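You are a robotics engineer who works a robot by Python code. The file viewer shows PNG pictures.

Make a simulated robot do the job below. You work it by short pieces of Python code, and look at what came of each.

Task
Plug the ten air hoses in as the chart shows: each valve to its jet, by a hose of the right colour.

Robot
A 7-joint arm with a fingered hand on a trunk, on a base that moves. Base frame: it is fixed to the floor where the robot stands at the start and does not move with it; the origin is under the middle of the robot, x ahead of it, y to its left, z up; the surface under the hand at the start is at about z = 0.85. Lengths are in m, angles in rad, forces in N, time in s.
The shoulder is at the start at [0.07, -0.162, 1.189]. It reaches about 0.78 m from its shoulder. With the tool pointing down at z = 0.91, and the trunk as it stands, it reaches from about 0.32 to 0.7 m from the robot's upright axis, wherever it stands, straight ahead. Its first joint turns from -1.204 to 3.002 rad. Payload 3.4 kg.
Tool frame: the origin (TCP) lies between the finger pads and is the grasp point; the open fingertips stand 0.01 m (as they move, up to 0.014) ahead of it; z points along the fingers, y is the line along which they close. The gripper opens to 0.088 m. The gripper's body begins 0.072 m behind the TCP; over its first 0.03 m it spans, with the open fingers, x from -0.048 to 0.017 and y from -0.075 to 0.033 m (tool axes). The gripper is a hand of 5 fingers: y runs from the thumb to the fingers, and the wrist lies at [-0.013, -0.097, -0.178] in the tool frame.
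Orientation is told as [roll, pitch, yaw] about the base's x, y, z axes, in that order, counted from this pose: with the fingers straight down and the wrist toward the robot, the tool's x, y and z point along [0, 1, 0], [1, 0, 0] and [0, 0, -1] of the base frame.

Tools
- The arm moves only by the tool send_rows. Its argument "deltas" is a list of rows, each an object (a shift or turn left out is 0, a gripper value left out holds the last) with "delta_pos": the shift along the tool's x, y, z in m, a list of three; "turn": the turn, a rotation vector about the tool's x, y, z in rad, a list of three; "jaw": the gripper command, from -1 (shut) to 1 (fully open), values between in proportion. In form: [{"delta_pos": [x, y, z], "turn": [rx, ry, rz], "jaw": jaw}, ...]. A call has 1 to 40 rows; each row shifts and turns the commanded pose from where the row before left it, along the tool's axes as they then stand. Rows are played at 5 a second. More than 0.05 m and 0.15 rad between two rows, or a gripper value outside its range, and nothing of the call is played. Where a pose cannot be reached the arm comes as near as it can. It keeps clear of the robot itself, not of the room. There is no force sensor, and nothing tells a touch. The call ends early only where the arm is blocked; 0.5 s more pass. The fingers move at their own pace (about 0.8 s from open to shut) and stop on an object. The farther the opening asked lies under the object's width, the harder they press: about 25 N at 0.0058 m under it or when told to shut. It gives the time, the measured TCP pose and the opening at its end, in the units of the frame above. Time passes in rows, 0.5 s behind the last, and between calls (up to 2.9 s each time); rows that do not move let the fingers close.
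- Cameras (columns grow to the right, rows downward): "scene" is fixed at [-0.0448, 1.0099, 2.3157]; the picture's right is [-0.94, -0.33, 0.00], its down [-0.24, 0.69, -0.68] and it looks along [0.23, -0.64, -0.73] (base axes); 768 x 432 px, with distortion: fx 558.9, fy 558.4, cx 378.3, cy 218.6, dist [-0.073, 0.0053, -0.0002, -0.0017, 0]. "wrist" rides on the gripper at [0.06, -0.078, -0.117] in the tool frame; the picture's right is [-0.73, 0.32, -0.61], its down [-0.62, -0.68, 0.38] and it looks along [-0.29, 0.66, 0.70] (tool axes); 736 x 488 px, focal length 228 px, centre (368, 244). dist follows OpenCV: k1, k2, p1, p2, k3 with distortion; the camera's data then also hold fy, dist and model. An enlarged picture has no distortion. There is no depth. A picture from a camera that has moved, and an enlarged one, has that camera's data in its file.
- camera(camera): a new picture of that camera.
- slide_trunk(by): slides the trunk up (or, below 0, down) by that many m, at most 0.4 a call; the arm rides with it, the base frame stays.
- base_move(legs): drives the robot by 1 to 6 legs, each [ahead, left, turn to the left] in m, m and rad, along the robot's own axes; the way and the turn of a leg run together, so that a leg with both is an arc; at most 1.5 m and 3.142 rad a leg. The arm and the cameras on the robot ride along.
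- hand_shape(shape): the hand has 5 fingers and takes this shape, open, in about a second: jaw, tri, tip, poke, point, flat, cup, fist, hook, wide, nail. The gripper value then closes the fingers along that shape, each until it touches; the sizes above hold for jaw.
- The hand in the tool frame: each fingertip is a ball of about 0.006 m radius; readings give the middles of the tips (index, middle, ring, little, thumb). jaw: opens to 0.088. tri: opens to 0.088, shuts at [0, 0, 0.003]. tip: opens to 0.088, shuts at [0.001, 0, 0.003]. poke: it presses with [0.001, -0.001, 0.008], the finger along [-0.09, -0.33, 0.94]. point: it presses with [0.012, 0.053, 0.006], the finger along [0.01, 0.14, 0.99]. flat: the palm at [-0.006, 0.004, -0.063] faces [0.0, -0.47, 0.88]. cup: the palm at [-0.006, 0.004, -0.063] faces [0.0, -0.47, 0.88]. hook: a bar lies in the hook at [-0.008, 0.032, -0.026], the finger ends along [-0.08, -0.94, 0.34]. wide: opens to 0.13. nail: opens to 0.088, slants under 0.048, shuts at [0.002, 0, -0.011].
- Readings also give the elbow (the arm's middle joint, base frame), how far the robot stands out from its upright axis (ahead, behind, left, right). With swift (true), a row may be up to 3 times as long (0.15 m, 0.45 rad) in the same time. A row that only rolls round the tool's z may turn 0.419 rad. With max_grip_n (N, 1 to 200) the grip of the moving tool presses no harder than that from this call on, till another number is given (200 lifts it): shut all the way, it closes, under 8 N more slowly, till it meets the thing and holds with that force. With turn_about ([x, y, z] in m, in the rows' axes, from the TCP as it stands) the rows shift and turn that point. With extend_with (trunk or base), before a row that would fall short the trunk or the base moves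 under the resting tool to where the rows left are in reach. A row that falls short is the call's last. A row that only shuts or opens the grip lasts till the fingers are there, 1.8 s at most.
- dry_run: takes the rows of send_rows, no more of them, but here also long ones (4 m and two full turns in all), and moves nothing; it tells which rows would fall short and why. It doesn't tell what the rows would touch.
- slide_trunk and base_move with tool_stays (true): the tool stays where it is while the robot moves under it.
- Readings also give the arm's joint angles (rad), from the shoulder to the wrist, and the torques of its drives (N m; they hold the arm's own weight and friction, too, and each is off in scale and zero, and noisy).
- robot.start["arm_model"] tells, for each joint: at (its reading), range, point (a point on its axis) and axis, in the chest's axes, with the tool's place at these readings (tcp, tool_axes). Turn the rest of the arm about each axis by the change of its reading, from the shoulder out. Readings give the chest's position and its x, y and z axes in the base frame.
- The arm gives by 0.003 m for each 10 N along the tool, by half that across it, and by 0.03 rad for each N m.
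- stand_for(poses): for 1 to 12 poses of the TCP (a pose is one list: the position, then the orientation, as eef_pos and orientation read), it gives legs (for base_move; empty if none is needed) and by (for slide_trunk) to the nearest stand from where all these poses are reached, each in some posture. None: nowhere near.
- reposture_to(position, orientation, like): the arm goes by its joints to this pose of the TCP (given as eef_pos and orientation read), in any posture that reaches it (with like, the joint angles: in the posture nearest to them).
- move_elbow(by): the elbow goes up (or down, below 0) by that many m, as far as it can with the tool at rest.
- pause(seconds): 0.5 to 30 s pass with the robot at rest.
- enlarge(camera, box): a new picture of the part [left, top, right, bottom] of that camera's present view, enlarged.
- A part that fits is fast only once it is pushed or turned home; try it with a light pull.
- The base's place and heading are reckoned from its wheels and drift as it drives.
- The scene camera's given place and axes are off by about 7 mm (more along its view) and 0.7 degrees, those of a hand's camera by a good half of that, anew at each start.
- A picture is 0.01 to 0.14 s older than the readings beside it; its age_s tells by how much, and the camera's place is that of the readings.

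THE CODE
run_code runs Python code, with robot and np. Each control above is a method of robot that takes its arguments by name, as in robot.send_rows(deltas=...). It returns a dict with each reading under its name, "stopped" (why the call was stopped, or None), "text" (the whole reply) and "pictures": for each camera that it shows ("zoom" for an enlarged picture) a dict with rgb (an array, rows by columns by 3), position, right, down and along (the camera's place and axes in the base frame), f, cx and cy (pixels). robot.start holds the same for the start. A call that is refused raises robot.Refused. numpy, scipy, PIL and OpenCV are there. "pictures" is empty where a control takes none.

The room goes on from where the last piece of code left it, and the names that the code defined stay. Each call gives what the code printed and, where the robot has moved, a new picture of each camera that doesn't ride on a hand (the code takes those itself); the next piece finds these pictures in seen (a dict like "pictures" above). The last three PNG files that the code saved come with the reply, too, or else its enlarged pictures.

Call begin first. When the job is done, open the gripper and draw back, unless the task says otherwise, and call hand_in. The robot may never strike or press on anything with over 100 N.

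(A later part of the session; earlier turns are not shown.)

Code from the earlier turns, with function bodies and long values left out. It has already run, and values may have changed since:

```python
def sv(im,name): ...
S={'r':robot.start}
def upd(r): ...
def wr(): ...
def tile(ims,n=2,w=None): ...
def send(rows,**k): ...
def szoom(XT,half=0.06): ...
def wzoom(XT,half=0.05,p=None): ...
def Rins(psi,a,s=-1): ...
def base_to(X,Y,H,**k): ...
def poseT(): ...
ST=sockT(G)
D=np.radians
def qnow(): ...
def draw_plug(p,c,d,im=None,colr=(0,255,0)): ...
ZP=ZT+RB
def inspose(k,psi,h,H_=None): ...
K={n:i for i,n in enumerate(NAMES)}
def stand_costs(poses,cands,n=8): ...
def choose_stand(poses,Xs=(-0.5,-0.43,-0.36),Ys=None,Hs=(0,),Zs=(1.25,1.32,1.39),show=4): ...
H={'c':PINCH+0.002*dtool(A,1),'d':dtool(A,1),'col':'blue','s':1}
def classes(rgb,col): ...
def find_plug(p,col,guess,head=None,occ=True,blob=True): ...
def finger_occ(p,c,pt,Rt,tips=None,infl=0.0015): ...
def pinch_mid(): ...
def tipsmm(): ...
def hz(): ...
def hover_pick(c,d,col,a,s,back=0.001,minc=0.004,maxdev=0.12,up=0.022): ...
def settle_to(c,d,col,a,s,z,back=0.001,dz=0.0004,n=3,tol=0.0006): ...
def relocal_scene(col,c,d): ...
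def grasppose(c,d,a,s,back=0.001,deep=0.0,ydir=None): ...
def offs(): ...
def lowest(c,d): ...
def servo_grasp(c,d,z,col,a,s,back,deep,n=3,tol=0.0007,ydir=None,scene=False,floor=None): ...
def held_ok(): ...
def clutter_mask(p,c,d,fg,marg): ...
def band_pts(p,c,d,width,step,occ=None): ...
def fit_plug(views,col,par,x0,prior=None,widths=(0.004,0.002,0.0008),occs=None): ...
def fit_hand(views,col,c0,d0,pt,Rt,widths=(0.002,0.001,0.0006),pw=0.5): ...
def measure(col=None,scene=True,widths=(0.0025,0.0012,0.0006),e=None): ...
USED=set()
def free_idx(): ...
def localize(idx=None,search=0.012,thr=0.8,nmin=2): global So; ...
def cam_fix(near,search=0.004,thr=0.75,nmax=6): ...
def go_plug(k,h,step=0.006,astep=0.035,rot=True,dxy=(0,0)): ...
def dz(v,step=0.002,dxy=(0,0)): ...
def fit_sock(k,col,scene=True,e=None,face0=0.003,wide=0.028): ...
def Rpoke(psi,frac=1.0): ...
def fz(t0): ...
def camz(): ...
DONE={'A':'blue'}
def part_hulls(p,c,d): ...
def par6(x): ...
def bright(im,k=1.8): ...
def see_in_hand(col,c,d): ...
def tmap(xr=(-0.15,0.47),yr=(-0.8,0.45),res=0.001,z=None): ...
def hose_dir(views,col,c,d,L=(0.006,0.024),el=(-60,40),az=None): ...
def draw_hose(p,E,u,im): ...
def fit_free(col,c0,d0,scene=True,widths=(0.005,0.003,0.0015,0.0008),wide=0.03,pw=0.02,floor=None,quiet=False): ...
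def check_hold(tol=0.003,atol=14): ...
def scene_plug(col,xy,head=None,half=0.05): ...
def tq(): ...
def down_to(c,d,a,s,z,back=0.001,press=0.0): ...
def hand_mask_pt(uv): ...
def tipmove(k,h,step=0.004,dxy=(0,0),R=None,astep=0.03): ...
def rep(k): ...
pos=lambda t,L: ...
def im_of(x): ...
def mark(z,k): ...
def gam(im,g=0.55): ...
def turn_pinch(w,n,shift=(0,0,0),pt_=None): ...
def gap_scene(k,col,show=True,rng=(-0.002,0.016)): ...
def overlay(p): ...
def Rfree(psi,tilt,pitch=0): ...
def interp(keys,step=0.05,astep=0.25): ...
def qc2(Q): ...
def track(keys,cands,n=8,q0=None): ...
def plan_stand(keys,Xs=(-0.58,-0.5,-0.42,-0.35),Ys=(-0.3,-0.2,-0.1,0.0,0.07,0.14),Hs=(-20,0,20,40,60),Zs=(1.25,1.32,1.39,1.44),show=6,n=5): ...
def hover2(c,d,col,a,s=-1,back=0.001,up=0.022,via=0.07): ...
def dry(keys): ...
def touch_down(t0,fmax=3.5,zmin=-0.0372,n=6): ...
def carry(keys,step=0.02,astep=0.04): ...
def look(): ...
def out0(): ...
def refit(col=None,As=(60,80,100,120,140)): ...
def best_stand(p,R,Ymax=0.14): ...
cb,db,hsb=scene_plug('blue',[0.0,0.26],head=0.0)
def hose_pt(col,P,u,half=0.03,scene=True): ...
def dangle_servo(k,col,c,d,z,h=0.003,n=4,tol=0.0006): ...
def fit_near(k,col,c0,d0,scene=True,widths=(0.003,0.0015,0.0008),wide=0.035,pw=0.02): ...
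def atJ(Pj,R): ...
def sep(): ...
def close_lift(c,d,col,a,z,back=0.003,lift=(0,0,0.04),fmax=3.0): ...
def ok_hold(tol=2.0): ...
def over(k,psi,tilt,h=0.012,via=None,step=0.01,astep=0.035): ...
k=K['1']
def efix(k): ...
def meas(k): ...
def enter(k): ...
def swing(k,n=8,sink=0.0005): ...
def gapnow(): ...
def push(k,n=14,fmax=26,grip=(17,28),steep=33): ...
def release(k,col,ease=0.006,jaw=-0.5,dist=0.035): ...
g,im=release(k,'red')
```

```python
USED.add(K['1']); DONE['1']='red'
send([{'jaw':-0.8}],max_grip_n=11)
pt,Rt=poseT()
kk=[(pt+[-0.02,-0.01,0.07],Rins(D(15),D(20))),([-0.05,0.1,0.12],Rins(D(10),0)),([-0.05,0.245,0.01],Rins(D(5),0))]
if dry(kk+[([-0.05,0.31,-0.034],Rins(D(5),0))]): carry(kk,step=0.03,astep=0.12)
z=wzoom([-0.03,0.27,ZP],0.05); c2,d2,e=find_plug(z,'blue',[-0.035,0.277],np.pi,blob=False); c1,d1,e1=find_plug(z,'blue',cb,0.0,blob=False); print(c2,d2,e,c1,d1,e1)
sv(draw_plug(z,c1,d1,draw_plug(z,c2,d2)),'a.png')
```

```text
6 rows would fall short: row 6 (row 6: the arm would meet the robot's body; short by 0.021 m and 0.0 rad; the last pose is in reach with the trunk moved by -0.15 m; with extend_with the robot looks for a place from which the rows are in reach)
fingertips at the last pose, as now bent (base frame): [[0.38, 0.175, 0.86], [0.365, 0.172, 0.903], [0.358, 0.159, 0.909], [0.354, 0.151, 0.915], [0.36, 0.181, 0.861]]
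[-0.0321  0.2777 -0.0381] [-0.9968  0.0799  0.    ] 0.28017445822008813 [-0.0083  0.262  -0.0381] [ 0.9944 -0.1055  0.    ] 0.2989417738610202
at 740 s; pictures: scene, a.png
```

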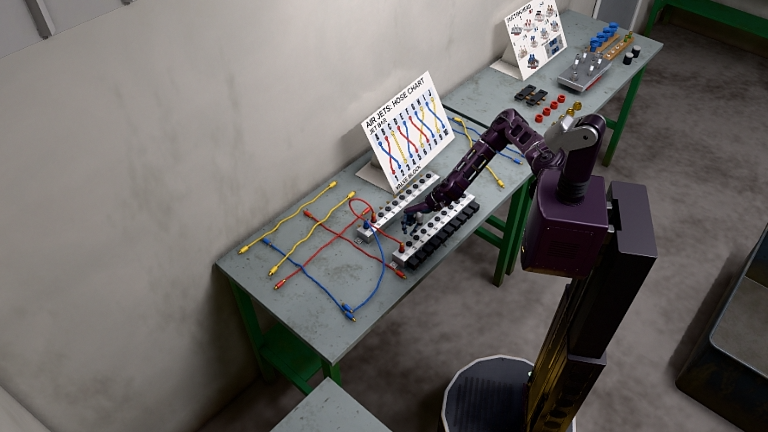

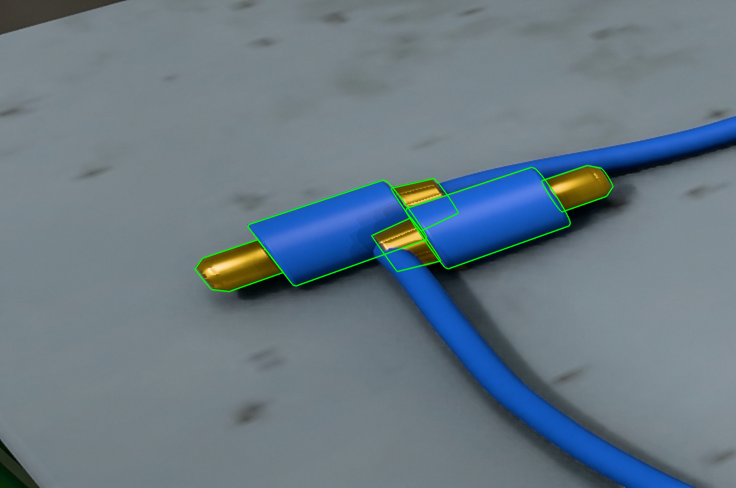

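```python
pt,Rt=poseT(); carry([(pt+[-0.02,-0.01,0.09],Rins(D(15),D(15)))],step=0.03,astep=0.12)
base_to(-0.5,0.04,D(38),tool_stays=True)
p=localize(search=0.025); p=localize()
Rs_=Rins(D(60),0)
kk=[([-0.05,0.1,0.13],Rins(D(40),0)),([-0.046,0.243,0.0],Rs_)]
k2=[([-0.046,0.245,-0.0335],Rs_),([-0.046,0.31,-0.0335],Rs_),([-0.046,0.30,0.03],Rs_)]
if dry(kk+k2):
    carry(kk,step=0.03,astep=0.12); carry(k2,step=0.008)
sv(szoom([-0.02,0.28,ZP],0.06)['rgb'],'a.png')
```

```text
base [-0.499   0.043   0.6716] None
localized ['2', '3', '4', '5', '6', '7', '8'] res 0.01 shift [-1.  -0.5  0.2] turn [ 0.6  0.  -2.3]
localized ['2', '3', '4', '5', '6', '7', '8'] res 0.01 shift [-0.   0.   0.2] turn [ 0.6  0.1 -0. ]
7 rows every row is in reach
fingertips at the last pose, as now bent (base frame): [[0.374, 0.174, 0.922], [0.368, 0.161, 0.96
at 753 s; pictures: scene, a.png
```

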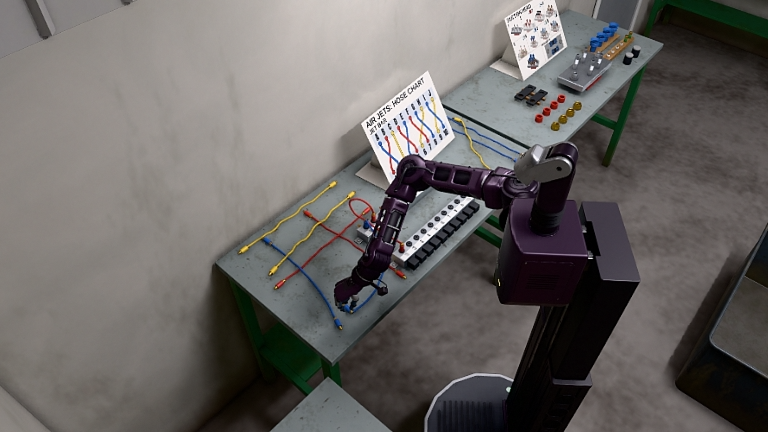

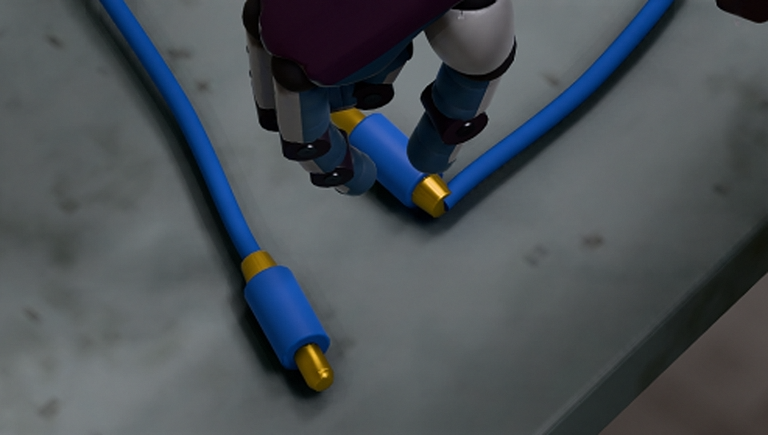

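```python
col='blue'; a=D(60); k=K['2']
send([{'jaw':-0.5}],max_grip_n=11)
c,d,hs=scene_plug(col,[-0.008,0.262],head=0.0)
c,d,z=hover2(c1,d1,col,a,back=0.002,via=0.05); i0=draw_plug(z,c,d)
close_lift(c,d,col,a,z,back=0.002,lift=(0,0,0.04)); ok_hold()
sv(tile([i0]+H['ims'],2),'a.png')
```

```text
scene plug [-0.0089  0.2641 -0.0381] [ 0.998 -0.071  0.   ] 0.28
plug [-0.0104  0.2658 -0.0381] [ 0.997 -0.073  0.   ] 0.22 q [ 1.2   0.57 -2.16  1.6  -0.02 -0.78  1.16]
 z -0.0314 fz -0.3
 z -0.0326 fz -0.6
 z -0.0346 fz -0.1
 z -0.0351 fz 2.6
 z -0.0358 fz 4.3
[[0.2, 11.6, 5.1], [-6.5, -3.0, -40.0], [-0.6, -12.8, 2.8]]
plug c [-0.0125  0.2653  0.0013] d [ 0.999 -0.052 -0.001] err 0.38 | tool c [ 0.5 -0.3  3.2] d [-0.866  0.022  0.5  ] a 60.0 w 0.0065 out 0.7 along 0.1
(np.float64(0.9), np.float64(0.5))
at 763 s; pictures: scene, a.png
```

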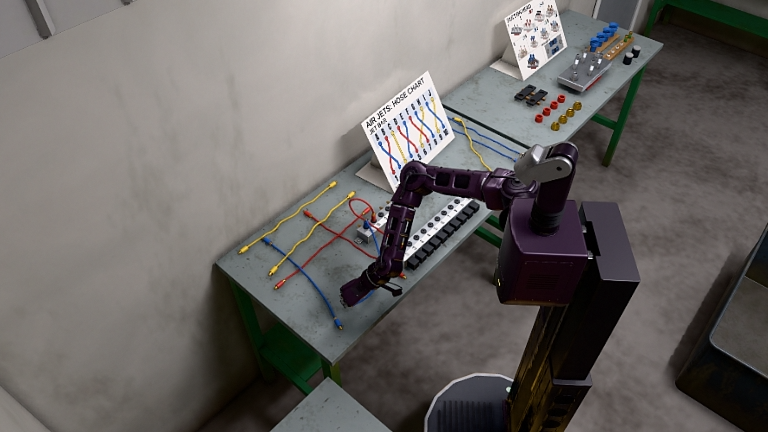

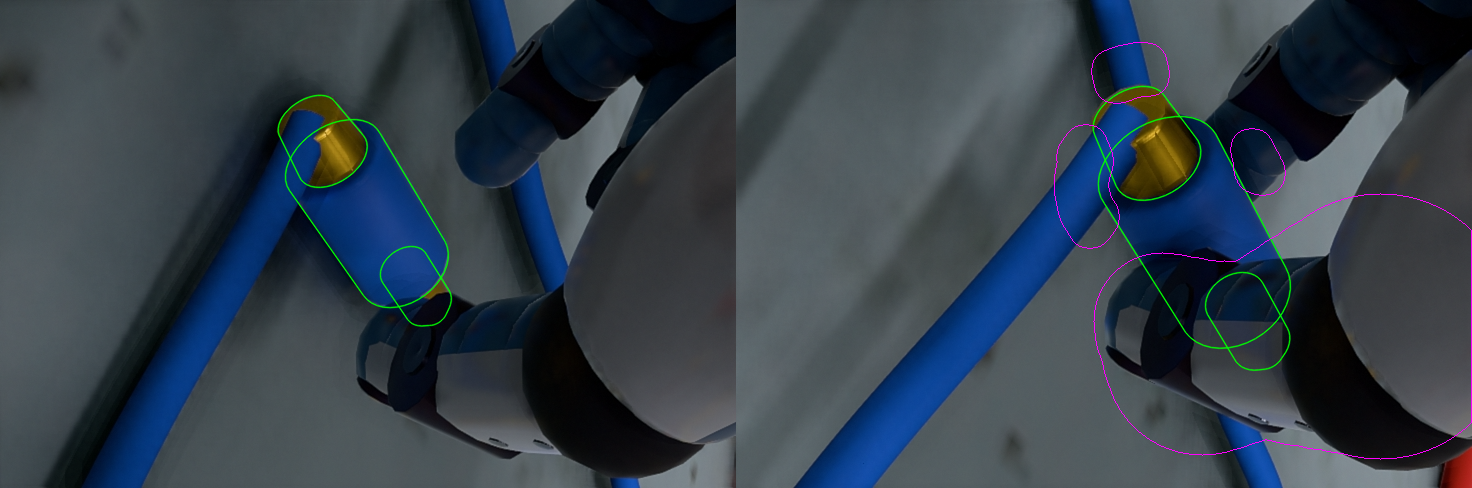

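```python
kk=[([-0.005,0.25,0.15],Rins(D(75),D(-28))),([-0.02,0.08,0.19],Rins(D(45),D(-15))),([-0.015,-0.03,0.15],Rins(D(22),D(15)))]
if dry(kk+[(ST[k]+[0,0,0.02],Rins(D(18),D(55)))]):
    carry(kk,step=0.015,astep=0.04); look(); print(out0())
sv(tile([H['ims'][0],szoom([0.05,0.03,0.05],0.16)['rgb'],wr()['rgb']],2),'a.png')
```

```text
8 rows every row is in reach
fingertips at the last pose, as now bent (base frame): [[0.288, -0.159, 0.916], [0.271, -0.204, 0.
plug c [-0.0131 -0.0278  0.1443] d [ 0.178 -0.342 -0.923] err 0.40 | tool c [0.1 2.3 6. ] d [-0.606  0.039  0.795] a 37.3 w 0.0065 out 2.0 along 3.0
(np.float64(1.3), np.float64(-0.7))
at 775 s; pictures: scene, a.png
```

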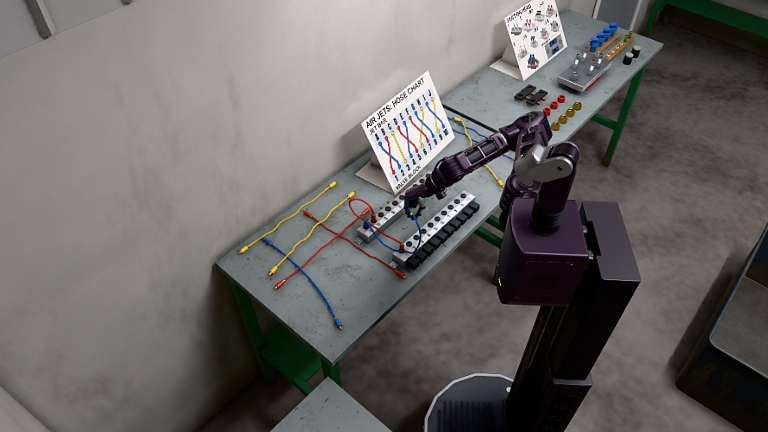

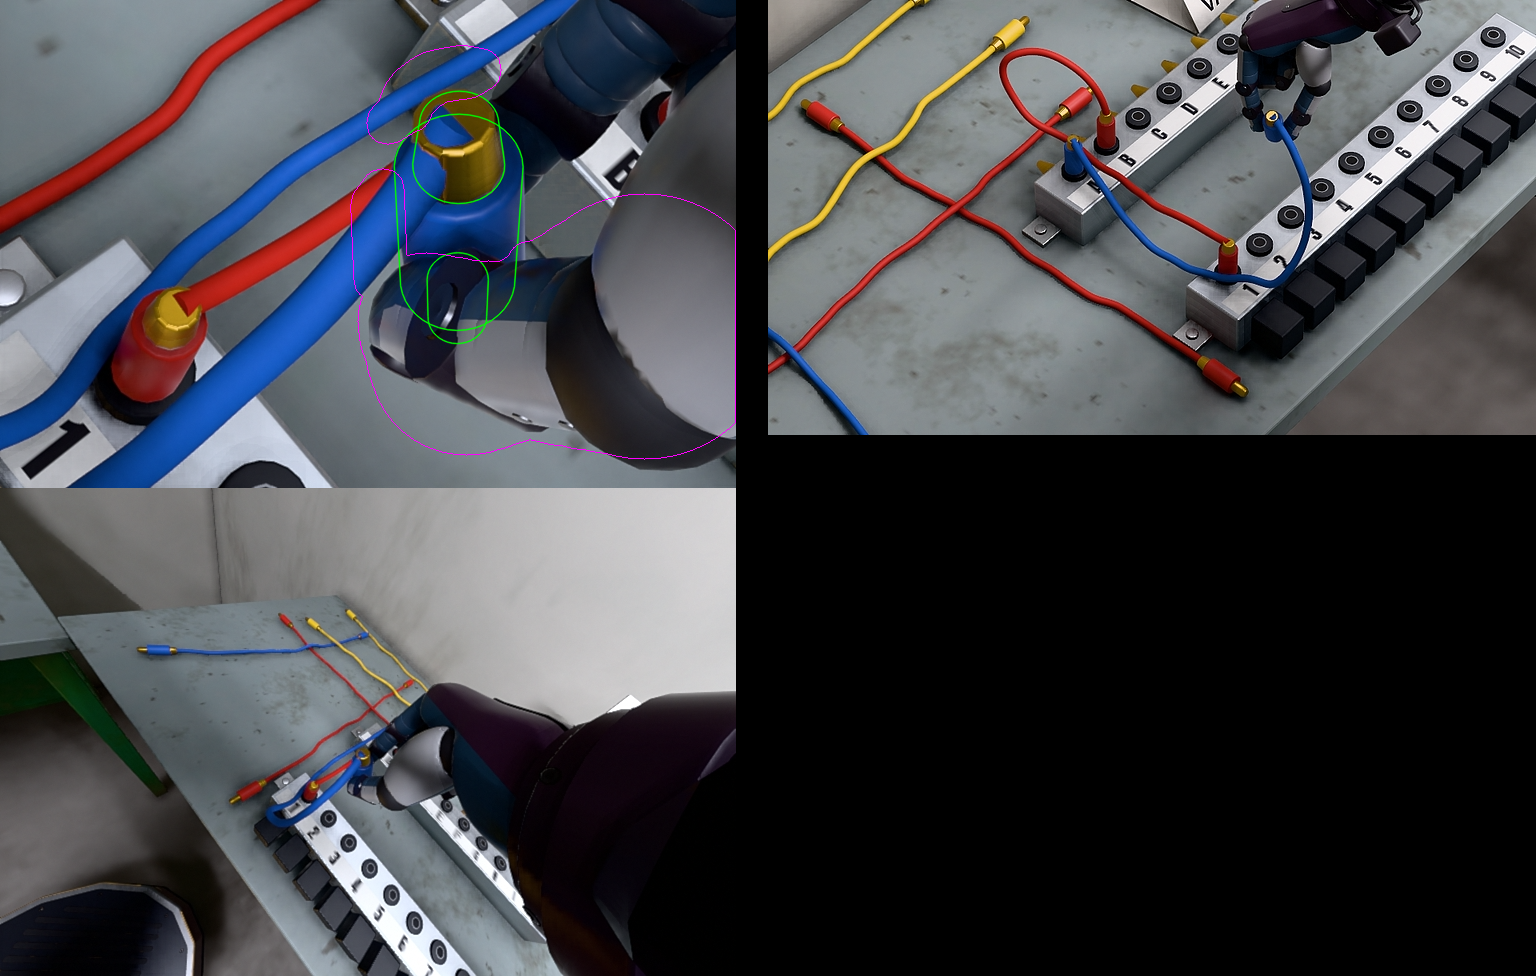

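```python
def a_now(): return np.degrees(np.arctan2(-H['d'][0],H['d'][2]))
def over(k,psi,tilt=None,h=0.012,via=None,step=0.01,astep=0.035):
    tilt=float(np.clip(a_now(),33,55)) if tilt is None else tilt
    R=Rins(D(psi),D(tilt)); tip=H['c']+0.0215*H['d']; pf=ST[k]+[0,0,h]-R@tip
    kk=(via or [])+[(pf+[0,0,0.012],R)]
    if not dry(kk+[(ST[k]+[0,0,0.008],Rins(D(psi),D(32)))]): raise RuntimeError('no reach')
    carry(kk,step=step,astep=astep)
    if sep()<0.018: raise RuntimeError('plug lost')
    refit(As=(a_now()+np.array([-15,0,15,30]))); meas(k); ok_hold(2.8)
over(k,18)
sv(tile(H['ims']+[szoom([0.0,0.0,0.03],0.12)['rgb']],2),'a.png')
```

```text
3 rows would fall short: row 2, 3 (row 2: joint 2, 3 at its end (1 is at the shoulder); short by 0.01 m and 0.035 rad; another posture of the arm reaches the last pose; with extend_with the robot looks for a place from which the rows are in reach)
fingertips at the last pose, as now bent (base frame): [[0.287, -0.158, 0.902], [0.271, -0.192, 0.942], [0.267, -0.206, 0.939], [0.266, -0.217, 0.937], [0.264, -0.158, 0.902]]
Traceback (most recent call last):
  File "code162", line 11, in <module>
    over(k,18)
    ~~~~^^^^^^
  File "code162", line 7, in over
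    if not dry(kk+[(ST[k]+[0,0,0.008],Rins(D(psi),D(32)))]): raise RuntimeError('no reach')
                                                             ^^^^^^^^^^^^^^^^^^^^^^^^^^^^^^
RuntimeError: no reach
at 776 s; pictures: scene
```

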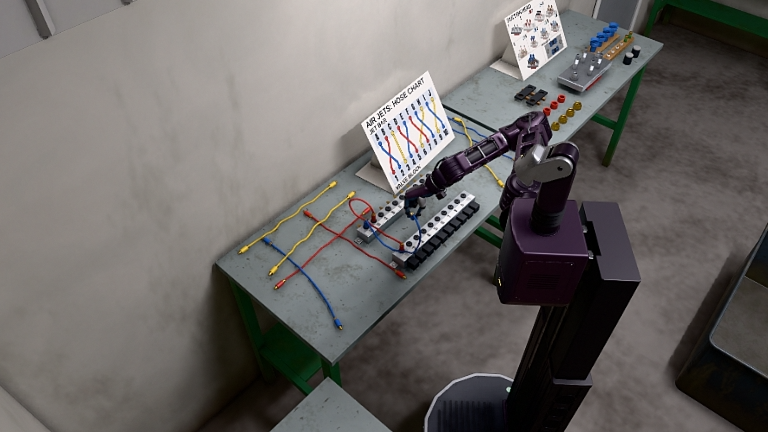

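```python
print(qnow().round(2),S['r']['elbow'])
r=upd(robot.move_elbow(by=-0.18)); print(qnow().round(2),r['elbow'],r['stopped'])
over(k,18)
sv(tile(H['ims']+[szoom([0.0,0.0,0.03],0.12)['rgb']],2),'a.png')
```

```text
[ 1.67  1.89 -2.15  2.27  0.78 -0.63  1.1 ] [-0.0312, -0.3418, 1.3104]
[ 2.62  2.44 -2.49  2.27  0.93 -1.27  0.44] [-0.0721, -0.2624, 1.1343] None
2 rows would fall short: row 1, 2 (row 1: joint 2, 3 at its end (1 is at the shoulder); short by 0.01 m and 0.035 rad; another posture of the arm reaches the last pose; with extend_with the robot looks for a place from which the rows are in reach)
fingertips at the last pose, as now bent (base frame): [[0.287, -0.161, 0.902], [0.272, -0.193, 0.942], [0.268, -0.208, 0.939], [0.267, -0.219, 0.938], [0.264, -0.16, 0.902]]
Traceback (most recent call last):
  File "code163", line 4, in <module>
    over(k,18)
    ~~~~^^^^^^
  File "code162", line 7, in over
    if not dry(kk+[(ST[k]+[0,0,0.008],Rins(D(psi),D(32)))]): raise RuntimeError('no reach')
                                                             ^^^^^^^^^^^^^^^^^^^^^^^^^^^^^^
RuntimeError: no reach
at 778 s; pictures: scene
```

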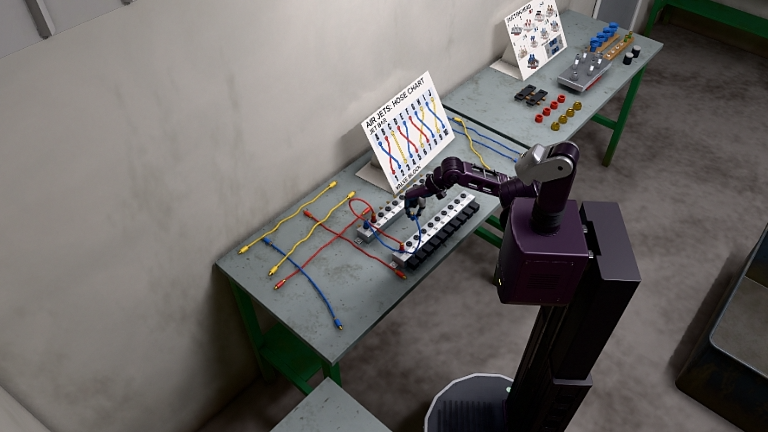

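```python
r=upd(robot.move_elbow(by=0.19)); print(qnow().round(2),r['elbow'])
base_to(-0.53,0.0,D(12),tool_stays=True); print(qnow().round(2),S['r']['elbow'],sep())
if qnow()[1]<1.5:
    r=upd(robot.move_elbow(by=-0.12)); print(qnow().round(2),r['elbow'])
p=localize(search=0.02); p=localize()
over(k,18)
sv(tile(H['ims']+[szoom([0.0,0.0,0.03],0.12)['rgb']],2),'a.png')
```

```text
[ 1.6   1.88 -2.09  2.28  0.77 -0.62  1.13] [-0.0296, -0.3416, 1.3184]
base [-0.5329 -0.0064  0.1923] None
[ 1.55  0.93 -2.02  1.94  0.78 -0.63  1.37] [-0.0095, -0.3668, 1.3278] 0.022951034835057
[ 0.79  0.9  -1.    1.95  0.84 -1.02  0.87] [-0.0538, -0.3526, 1.2078]
localized ['2', '3', '4', '5', '6', '7', 'E', 'F', 'G', 'H'] res 0.11 shift [-2.1 -6.4 -1. ] turn [-2.1  0.4 10.8]
localized ['2', '3', '4', '5', '6', '7', 'E', 'F', 'G', 'H'] res 0.02 shift [-0.   0.1 -0.8] turn [-1.1  0.2  0.4]
2 rows every row is in reach
fingertips at the last pose, as now bent (base frame): [[0.283, -0.167, 0.899], [0.268, -0.199, 0.
plug c [-0.0038 -0.0416  0.0419] d [-0.403  0.455 -0.794] err 0.56 | tool c [-1.2  0.3  8. ] d [-0.036 -0.246  0.969] a 2.1 w 0.0039 out -1.2 along 5.3
(np.float64(-1.0), np.float64(5.0))
plug c [-0.0042 -0.0423  0.0468] d [-0.133  0.481 -0.867] err 0.34 | tool c [-0.1 -0.6  4.3] d [-0.127  0.019  0.992] a 7.3 w 0.0039 out -0.2 along 1.9
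   tip ball [-7.1  5.8 28.2] tilt 29.9 gap 35.5 tips [[-0.7, 9.8, 4.1], [-1.0, -13.1, 2.6]]
at 797 s; pictures: scene, a.png
```

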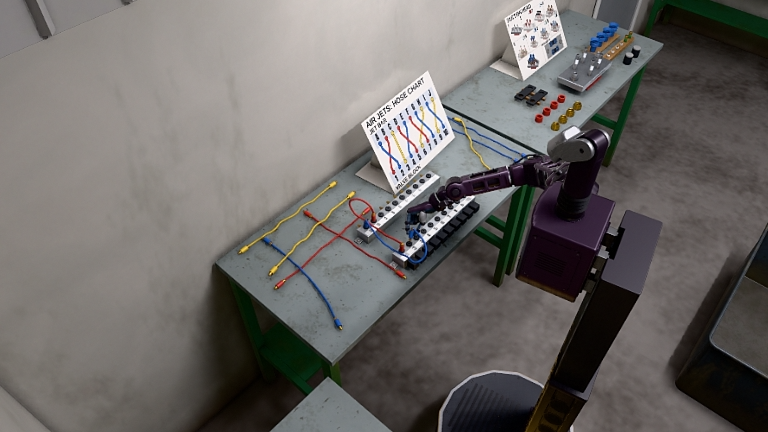

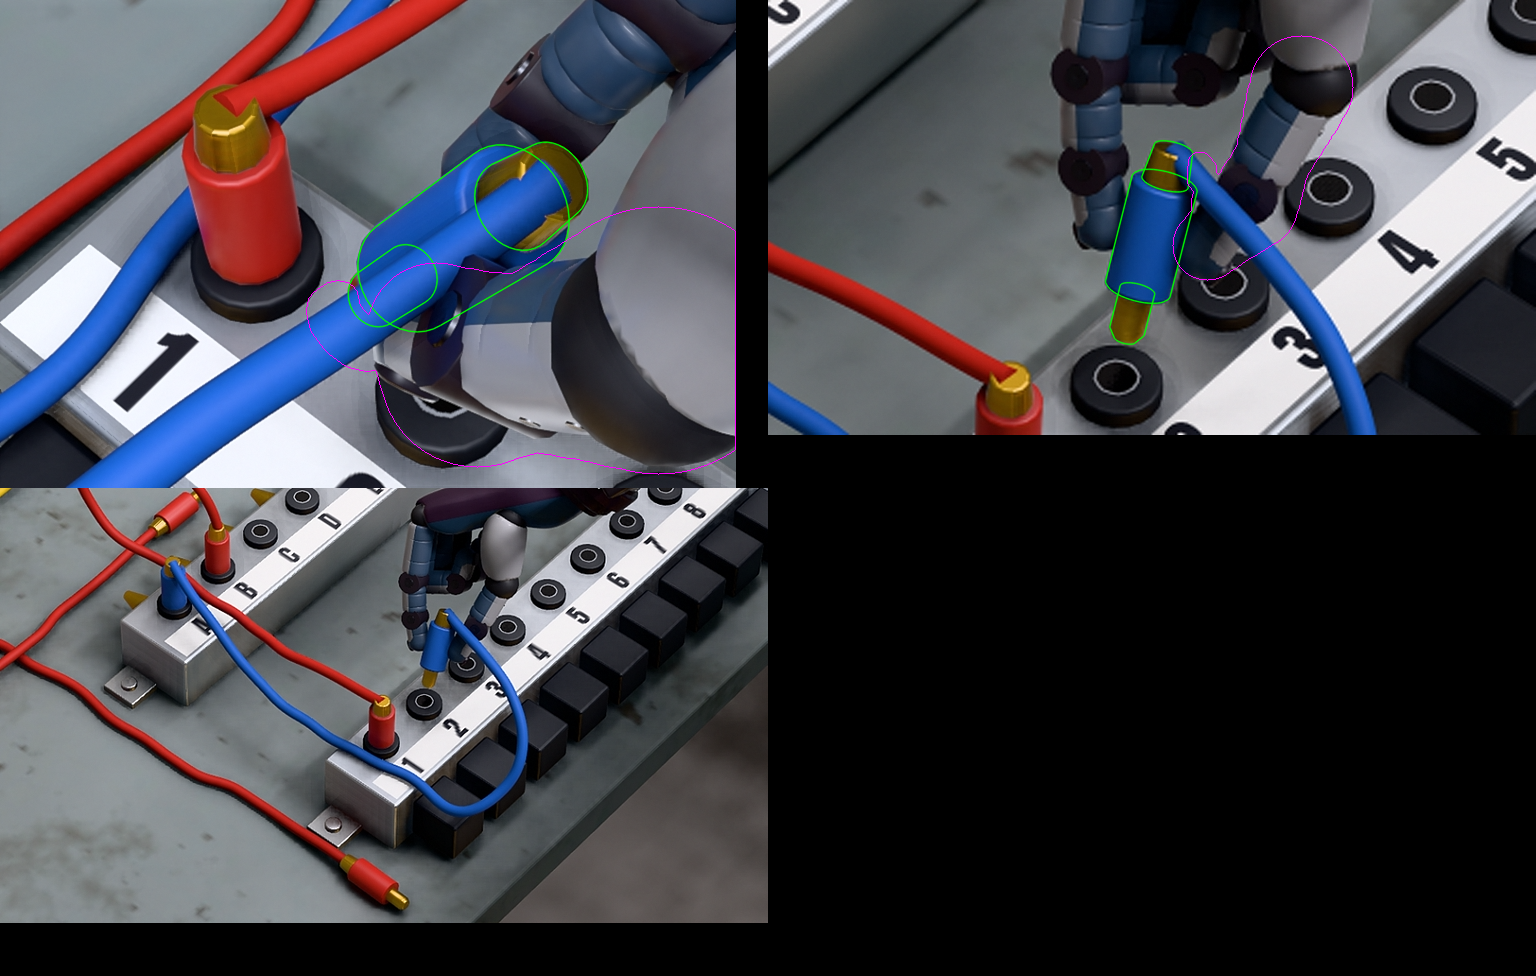

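```python
tp=enter(k); ims=list(H['ims']); swing(k)
sv(tile(ims+H['ims'],2),'a.png')
```

```text
plug c [ 0.0011 -0.0489  0.0256] d [-0.138  0.495 -0.858] err 0.35 | tool c [-0.1 -0.4  4.4] d [-0.112  0.02   0.994] a 6.4 w 0.0039 out -0.2 along 1.9
   tip ball [-1.8 -0.5  7.2] tilt 30.9 gap 14.5 tips [[-0.7, 9.8, 4.1], [-1.0, -13.1, 2.6]]
plug c [ 0.0022 -0.0487  0.024 ] d [-0.134  0.493 -0.86 ] err 0.34 | tool c [-0.  -0.5  4.3] d [-0.112  0.023  0.993] a 6.5 w 0.0039 out -0.1 along 1.8
   tip ball [-0.6 -0.4  5.5] tilt 30.7 gap 12.8 tips [[-0.7, 9.8, 4.1], [-1.0, -13.1, 2.6]]
plug c [ 0.004  -0.0475  0.0205] d [-0.133  0.498 -0.857] err 0.34 | tool c [-0.1 -0.4  4.4] d [-0.109  0.025  0.994] a 6.2 w 0.0039 out -0.1 along 1.9
   tip ball [1.1 1.  2.1] tilt 31.1 gap 9.4 tips [[-0.7, 9.8, 4.1], [-1.0, -13.1, 2.6]]
fz -0.1
plug c [ 0.0023 -0.0451  0.0212] d [-0.11   0.442 -0.89 ] err 0.30 | tool c [ 0.6 -1.   3.9] d [-0.176  0.029  0.984] a 10.1 w 0.0031 out 0.6 along 1.3
   tip ball [-0.1  2.1  2.1] tilt 27.1 gap 9.6 tips [[1.1, 8.9, 3.1], [-1.0, -13.1, 2.6]]
fz -0.2
plug c [ 0.0024 -0.0433  0.0219] d [-0.131  0.473 -0.871] err 0.32 | tool c [-0.3 -0.6  3.6] d [-0.137  0.017  0.99 ] a 7.9 w 0.0016 out -0.4 along 1.1
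   tip ball [-0.4  4.6  3.2] tilt 29.4 gap 10.6 tips [[-0.2, 8.6, 3.5], [-2.4, -12.8, 2.5]]
fz 4.3
plug c [ 0.0016 -0.042   0.0226] d [-0.101  0.424 -0.9  ] err 0.31 | tool c [-0.1 -0.6  3.3] d [-0.199  0.028  0.98 ] a 11.5 w 0.0016 out -0.2 along 0.9
   tip ball [-0.5  4.9  3.2] tilt 25.9 gap 10.9 tips [[-0.2, 8.6, 3.5], [-2.4, -12.8, 2.5]]
fz 7.4
plug c [ 0.0009 -0.0393  0.0235] d [-0.073  0.325 -0.943] err 0.32 | tool c [ 0.1 -0.7  3.4] d [-0.306  0.024  0.952] a 17.8 w 0.0016 out 0.1 along 0.9
   tip ball [-0.6  5.4  3.2] tilt 19.5 gap 11.2 tips [[-0.2, 8.6, 3.5], [-0.6, -12.3, 3.6]]
fz 7.0
Traceback (most recent call last):
  File "code165", line 2, in <module>
    tp=enter(k); ims=list(H['ims']); swing(k)
                                     ~~~~~^^^
  File "code154", line 19, in swing
    if np.linalg.norm(tp[:2])>0.005: raise RuntimeError('tip off the hole')
                                     ^^^^^^^^^^^^^^^^^^^^^^^^^^^^^^^^^^^^^^
RuntimeError: tip off the hole
at 803 s; pictures: scene, 1476_zoom.png, 1477_zoom.png, 1478_zoom.png
```

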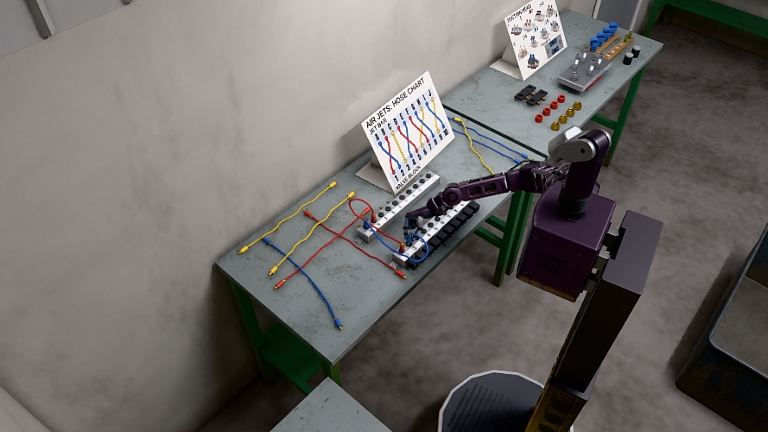

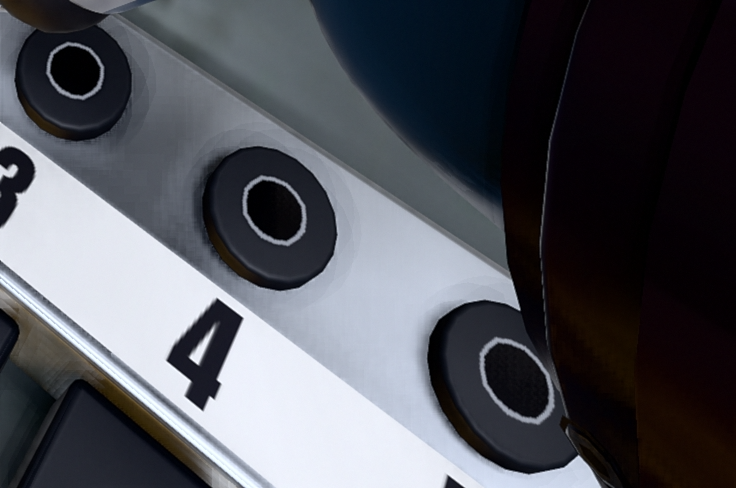

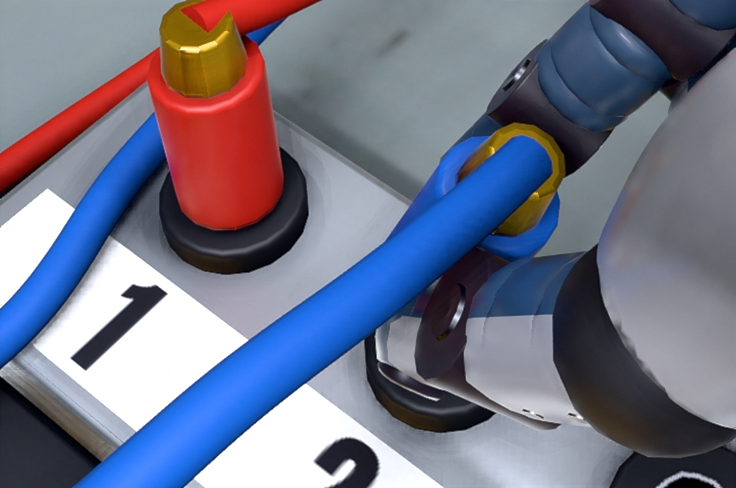

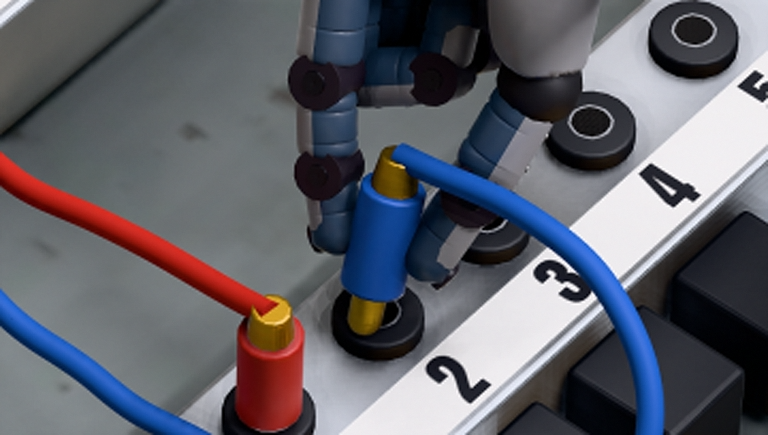

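```python
def enter(k):
    for i in range(3):
        tipmove(k,0.0075 if i==0 else 0.006); tp=meas(k); ok_hold(2.8)
        if np.linalg.norm(tp[:2])<0.0012 and tp[2]<0.009: break
    S['t0']=tq(); tipmove(k,0.001,step=0.002); tp=meas(k); f=fz(S['t0']); print('fz %.1f'%f)
    for i in range(4):
        if f>2.8 or tp[2]<-0.0003: break
        dz(-0.0013,dxy=np.clip(-tp[:2]*0.6,-0.001,0.001)); tp=meas(k); f=fz(S['t0']); print('fz %.1f'%f)
    return tp
def swing(k,n=9):
    for i in range(n):
        tilt=np.degrees(np.arccos(-H['dw'][2])); tp=H['cw']+0.0215*H['dw']-ST[k]; f=fz(S['t0'])
        if tilt<5: break
        if np.linalg.norm(tp[:2])>0.0045: raise RuntimeError('tip off the hole')
        v=(ST[k]-H['cw'])[:2]; L=np.linalg.norm(v); v=v/L*min(L,0.0025)
        dz(-0.001 if f<3 else (0.0008 if f>7 else 0.0),dxy=v); meas(k); print('fz %.1f'%fz(S['t0']))
dz(0.007); meas(k)
try:
    tp=enter(k); ims=list(H['ims']); swing(k)
finally: sv(tile(H['ims'],2),'a.png')
```

```text
plug c [-0.0004 -0.0367  0.0253] d [-0.123  0.467 -0.876] err 0.34 | tool c [-0.1 -0.6  4.5] d [-0.145  0.025  0.989] a 8.4 w 0.0014 out -0.1 along 2.0
   tip ball [-3.  11.1  6.5] tilt 28.9 gap 13.9 tips [[-0.4, 10.0, 5.0], [-1.0, -13.1, 4.0]]
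plug c [ 0.0013 -0.0477  0.0263] d [-0.12   0.476 -0.872] err 0.32 | tool c [ 0.  -0.6  4.3] d [-0.137  0.031  0.99 ] a 7.9 w 0.0013 out -0.0 along 1.8
   tip ball [-1.2  0.2  7.6] tilt 29.4 gap 15.0 tips [[-0.4, 10.0, 5.0], [-1.0, -13.1, 4.0]]
plug c [ 0.0032 -0.0483  0.0247] d [-0.122  0.477 -0.87 ] err 0.34 | tool c [-0.  -0.6  4.3] d [-0.136  0.031  0.99 ] a 7.8 w 0.0013 out -0.0 along 1.9
   tip ball [ 0.6 -0.3  6. ] tilt 29.5 gap 13.4 tips [[-0.4, 10.0, 5.0], [-1.0, -13.1, 4.0]]
plug c [ 0.0037 -0.0473  0.0203] d [-0.132  0.489 -0.862] err 0.32 | tool c [ 0.1 -0.7  4.2] d [-0.12   0.023  0.992] a 6.9 w 0.0013 out -0.0 along 1.7
   tip ball [0.8 0.9 1.8] tilt 30.4 gap 9.1 tips [[0.6, 9.2, 4.7], [-1.0, -13.1, 4.0]]
fz 1.2
plug c [ 0.0034 -0.0481  0.019 ] d [-0.139  0.498 -0.856] err 0.32 | tool c [ 0.2 -0.9  3.9] d [-0.107  0.02   0.994] a 6.1 w 0.0012 out 0.1 along 1.4
   tip ball [0.4 0.3 0.6] tilt 31.1 gap 7.9 tips [[0.6, 9.2, 4.7], [-1.0, -13.1, 4.0]]
fz 0.4
plug c [ 0.0034 -0.0484  0.0188] d [-0.141  0.509 -0.849] err 0.31 | tool c [ 0.3 -1.3  3.7] d [-0.094  0.021  0.995] a 5.4 w 0.003 out 0.1 along 1.2
   tip ball [0.4 0.2 0.5] tilt 31.9 gap 7.7 tips [[0.1, 9.1, 3.5], [-0.3, -12.1, 2.7]]
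fz 0.2
plug c [ 0.0027 -0.0487  0.0176] d [-0.131  0.513 -0.848] err 0.33 | tool c [ 0.4 -1.1  3.6] d [-0.092  0.031  0.995] a 5.3 w 0.0031 out 0.2 along 1.1
   tip ball [-0.1  0.1 -0.6] tilt 32.0 gap 6.6 tips [[0.1, 9.1, 3.5], [-0.3, -12.1, 2.7]]
fz 1.2
plug c [ 0.0021 -0.0476  0.018 ] d [-0.099  0.464 -0.88 ] err 0.34 | tool c [ 0.3 -0.7  3.3] d [-0.156  0.045  0.987] a 9.0 w 0.0024 out 0.1 along 0.8
   tip ball [-0.   0.1 -0.9] tilt 28.3 gap 6.6 tips [[0.1, 9.1, 3.5], [-0.3, -12.1, 2.7]]
fz 3.0
plug c [ 0.0018 -0.0456  0.0199] d [-0.073  0.348 -0.935] err 0.35 | tool c [ 0.2 -0.2  2.6] d [-0.286  0.033  0.958] a 16.6 w 0.002 out -0.1 along 0.1
   tip ball [ 0.2 -0.4 -0.2] tilt 20.8 gap 7.7 tips [[0.1, 9.1, 3.5], [-2.8, -11.1, 2.9]]
fz 9.3
plug c [ 0.0009 -0.0449  0.0203] d [-0.031  0.303 -0.952] err 0.36 | tool c [-0.3 -0.4  2.5] d [-0.338  0.059  0.939] a 19.8 w 0.002 out -0.6 along 0.2
   tip ball [ 0.2 -0.6 -0.2] tilt 17.7 gap 7.9 tips [[0.1, 9.1, 3.5], [-2.9, -11.5, 3.4]]
fz 7.5
plug c [ 0.0001 -0.0425  0.0194] d [ 0.053  0.133 -0.99 ] err 0.48 | tool c [-0.4 -0.5  1.2] d [-0.509  0.086  0.856] a 30.7 w 0.0025 out -1.3 along -0.8
   tip ball [ 1.2 -1.9 -1.9] tilt 8.2 gap 6.5 tips [[0.1, 9.1, 3.5], [-2.9, -11.5, 3.4]]
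fz 7.3
plug c [-0.0003 -0.0394  0.0189] d [ 0.028  0.052 -0.998] err 0.43 | tool c [-0.4 -0.5  3.2] d [-0.57   0.042  0.821] a 34.8 w 0.0025 out -0.2 along 0.9
   tip ball [ 0.3 -0.6 -2.5] tilt 3.4 gap 6.0 tips [[0.1, 9.1, 3.5], [-2.9, -11.5, 3.4]]
fz 3.2
at 812 s; pictures: scene, a.png
```

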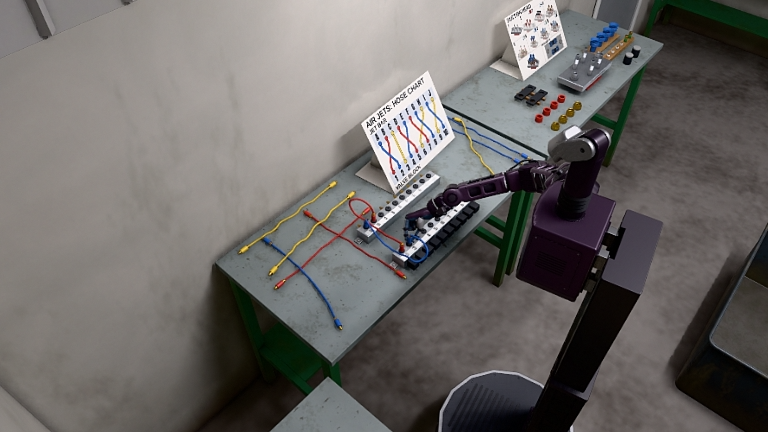

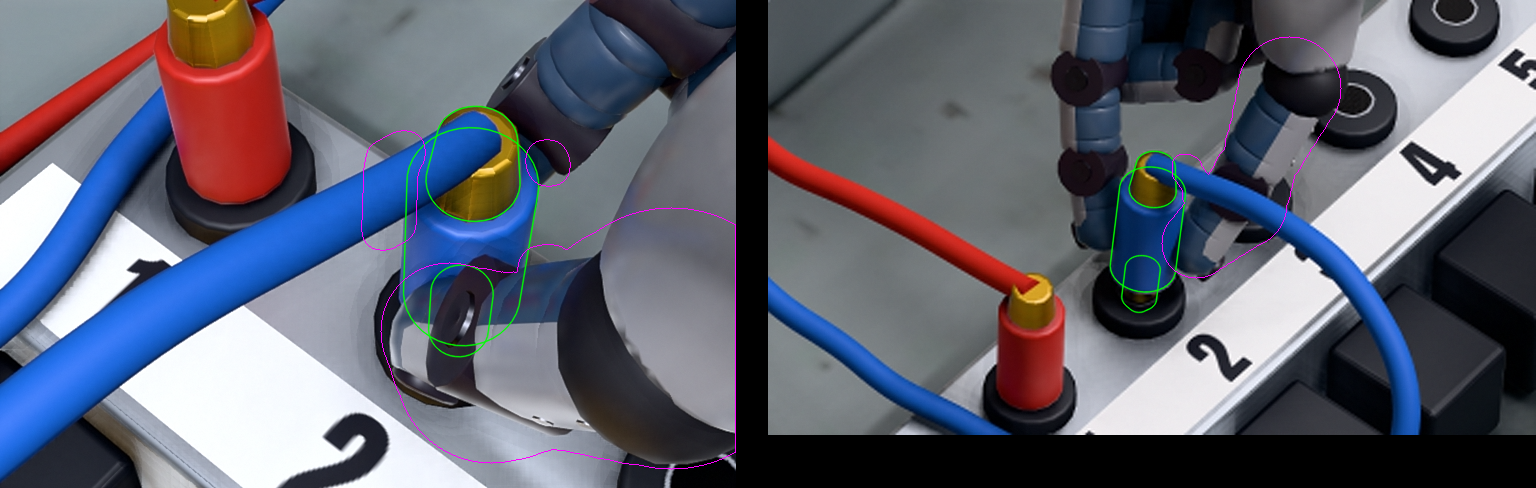

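```python
def push(k,n=14,fmax=26,grip=(17,28),steep=35):
    firm=gapnow()<0.0068; send([{'jaw':-1}],max_grip_n=grip[1] if firm else grip[0])
    for i in range(n):
        g=gapnow(); f=fz(S['t0'])
        if g<0.0008 or f>fmax: break
        if g<0.0068 and not firm: send([{'jaw':-1}],max_grip_n=grip[1]); firm=True
        top=(H['cw']-ST[k])[:2]; v=np.clip(-top*0.5+H['dw'][:2]*0.012,-0.0011,0.0011); pt,Rt=poseT(); ht=np.degrees(np.arccos(-Rt[2,2])); dv=-0.0015 if f<17 else -0.0007
        if ht>steep+2 and g<0.009: turn_pinch(Rt[:,1]*D(-min(5,ht-steep)),3,shift=(v[0],v[1],dv))
        else: dz(dv,dxy=v)
        if sep()<0.016: print('fingers off'); break
        quiet(lambda: measure(e=efix(k))); print('   gap %.1f top'%(gapnow()*1000),((H['cw']-ST[k])[:2]*1000).round(1),H['dw'][:2].round(3),offs(),'fz %.1f tcp z %.4f hand %.0f err %.2f'%(fz(S['t0']),poseT()[0][2],ht,H['err']))
import io,contextlib
def quiet(f):
    with contextlib.redirect_stdout(io.StringIO()): return f()
try: push(k,n=14)
finally: sv(tile(H['ims'],2),'a.png')
```

```text
gap 5.6 top [-0.3 -0.8] [0.026 0.024] out -0.2 along 0.5 fz 3.1 tcp z 0.0198 hand 37 err 0.42
   gap 5.0 top [-0.1 -0.6] [0.017 0.024] out -0.0 along 0.2 fz 3.6 tcp z 0.0204 hand 35 err 0.41
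   gap 4.5 top [0.2 0. ] [ 0.009 -0.008] out 0.1 along 0.3 fz 3.1 tcp z 0.0187 hand 35 err 0.41
   gap 4.1 top [0.1 0.3] [ 0.005 -0.015] out 0.3 along 0.2 fz 6.6 tcp z 0.0180 hand 35 err 0.40
   gap 3.4 top [0.8 0.4] [-0.027 -0.021] out 0.6 along 0.0 fz 7.8 tcp z 0.0172 hand 35 err 0.39
   gap 3.1 top [0.7 0.6] [-0.022 -0.033] out 0.8 along -0.3 fz 10.3 tcp z 0.0171 hand 35 err 0.37
   gap -0.2 top [ 1.  -0.3] [-0.045 -0.024] out 0.6 along -0.7 fz 7.6 tcp z 0.0135 hand 35 err 0.42
at 817 s; pictures: scene, a.png
```

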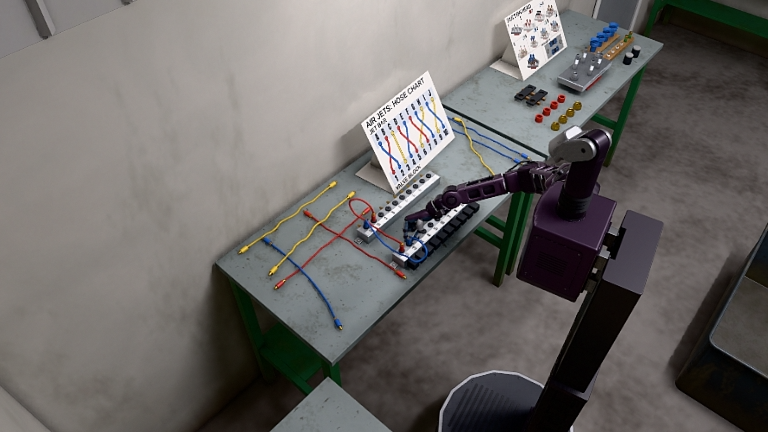

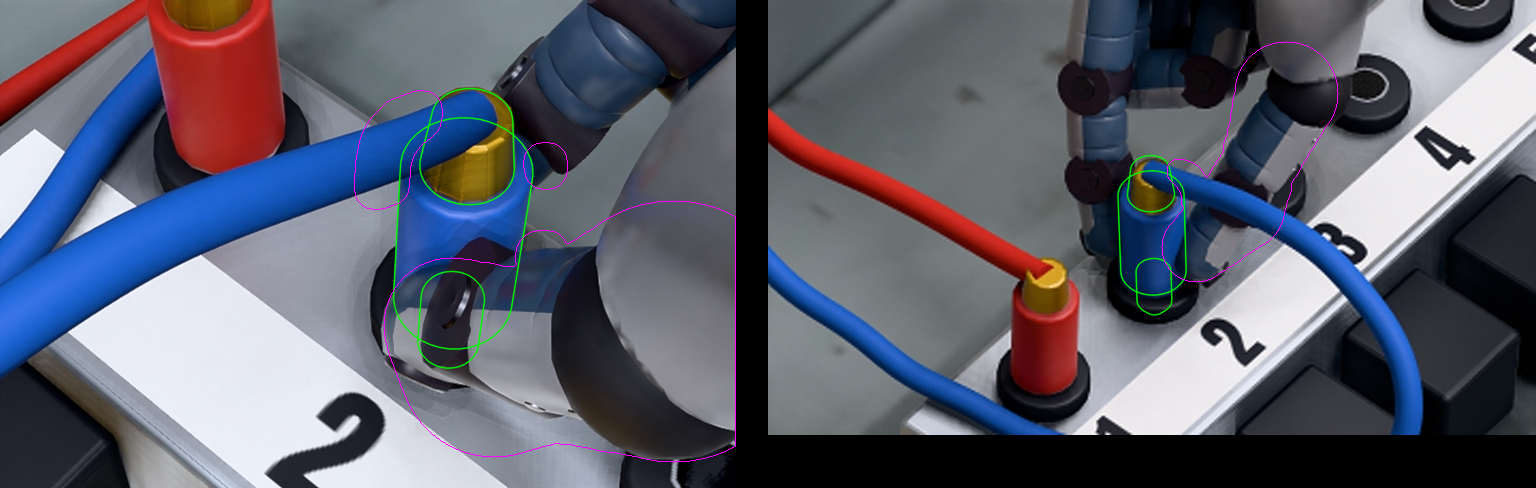

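```python
g,im=release(k,'blue',ease=0.003); g2,i2=gap_scene(k,'blue')
USED.add(k); DONE['2']='blue'
pt,Rt=poseT(); carry([(pt+[0,-0.05,0.06],None)],step=0.02)
sv(tile(im,2),'a.png'); sv(tmap(),'b.png')
```

```text
fz 2.3
2 gap -0.5 mm tilt [-0.3 -0.3] xy [ 0.2 -0.1] fit 0.40
2 collar gap -0.5 score 0.52 dx -1
at 822 s; pictures: scene, a.png, b.png
```

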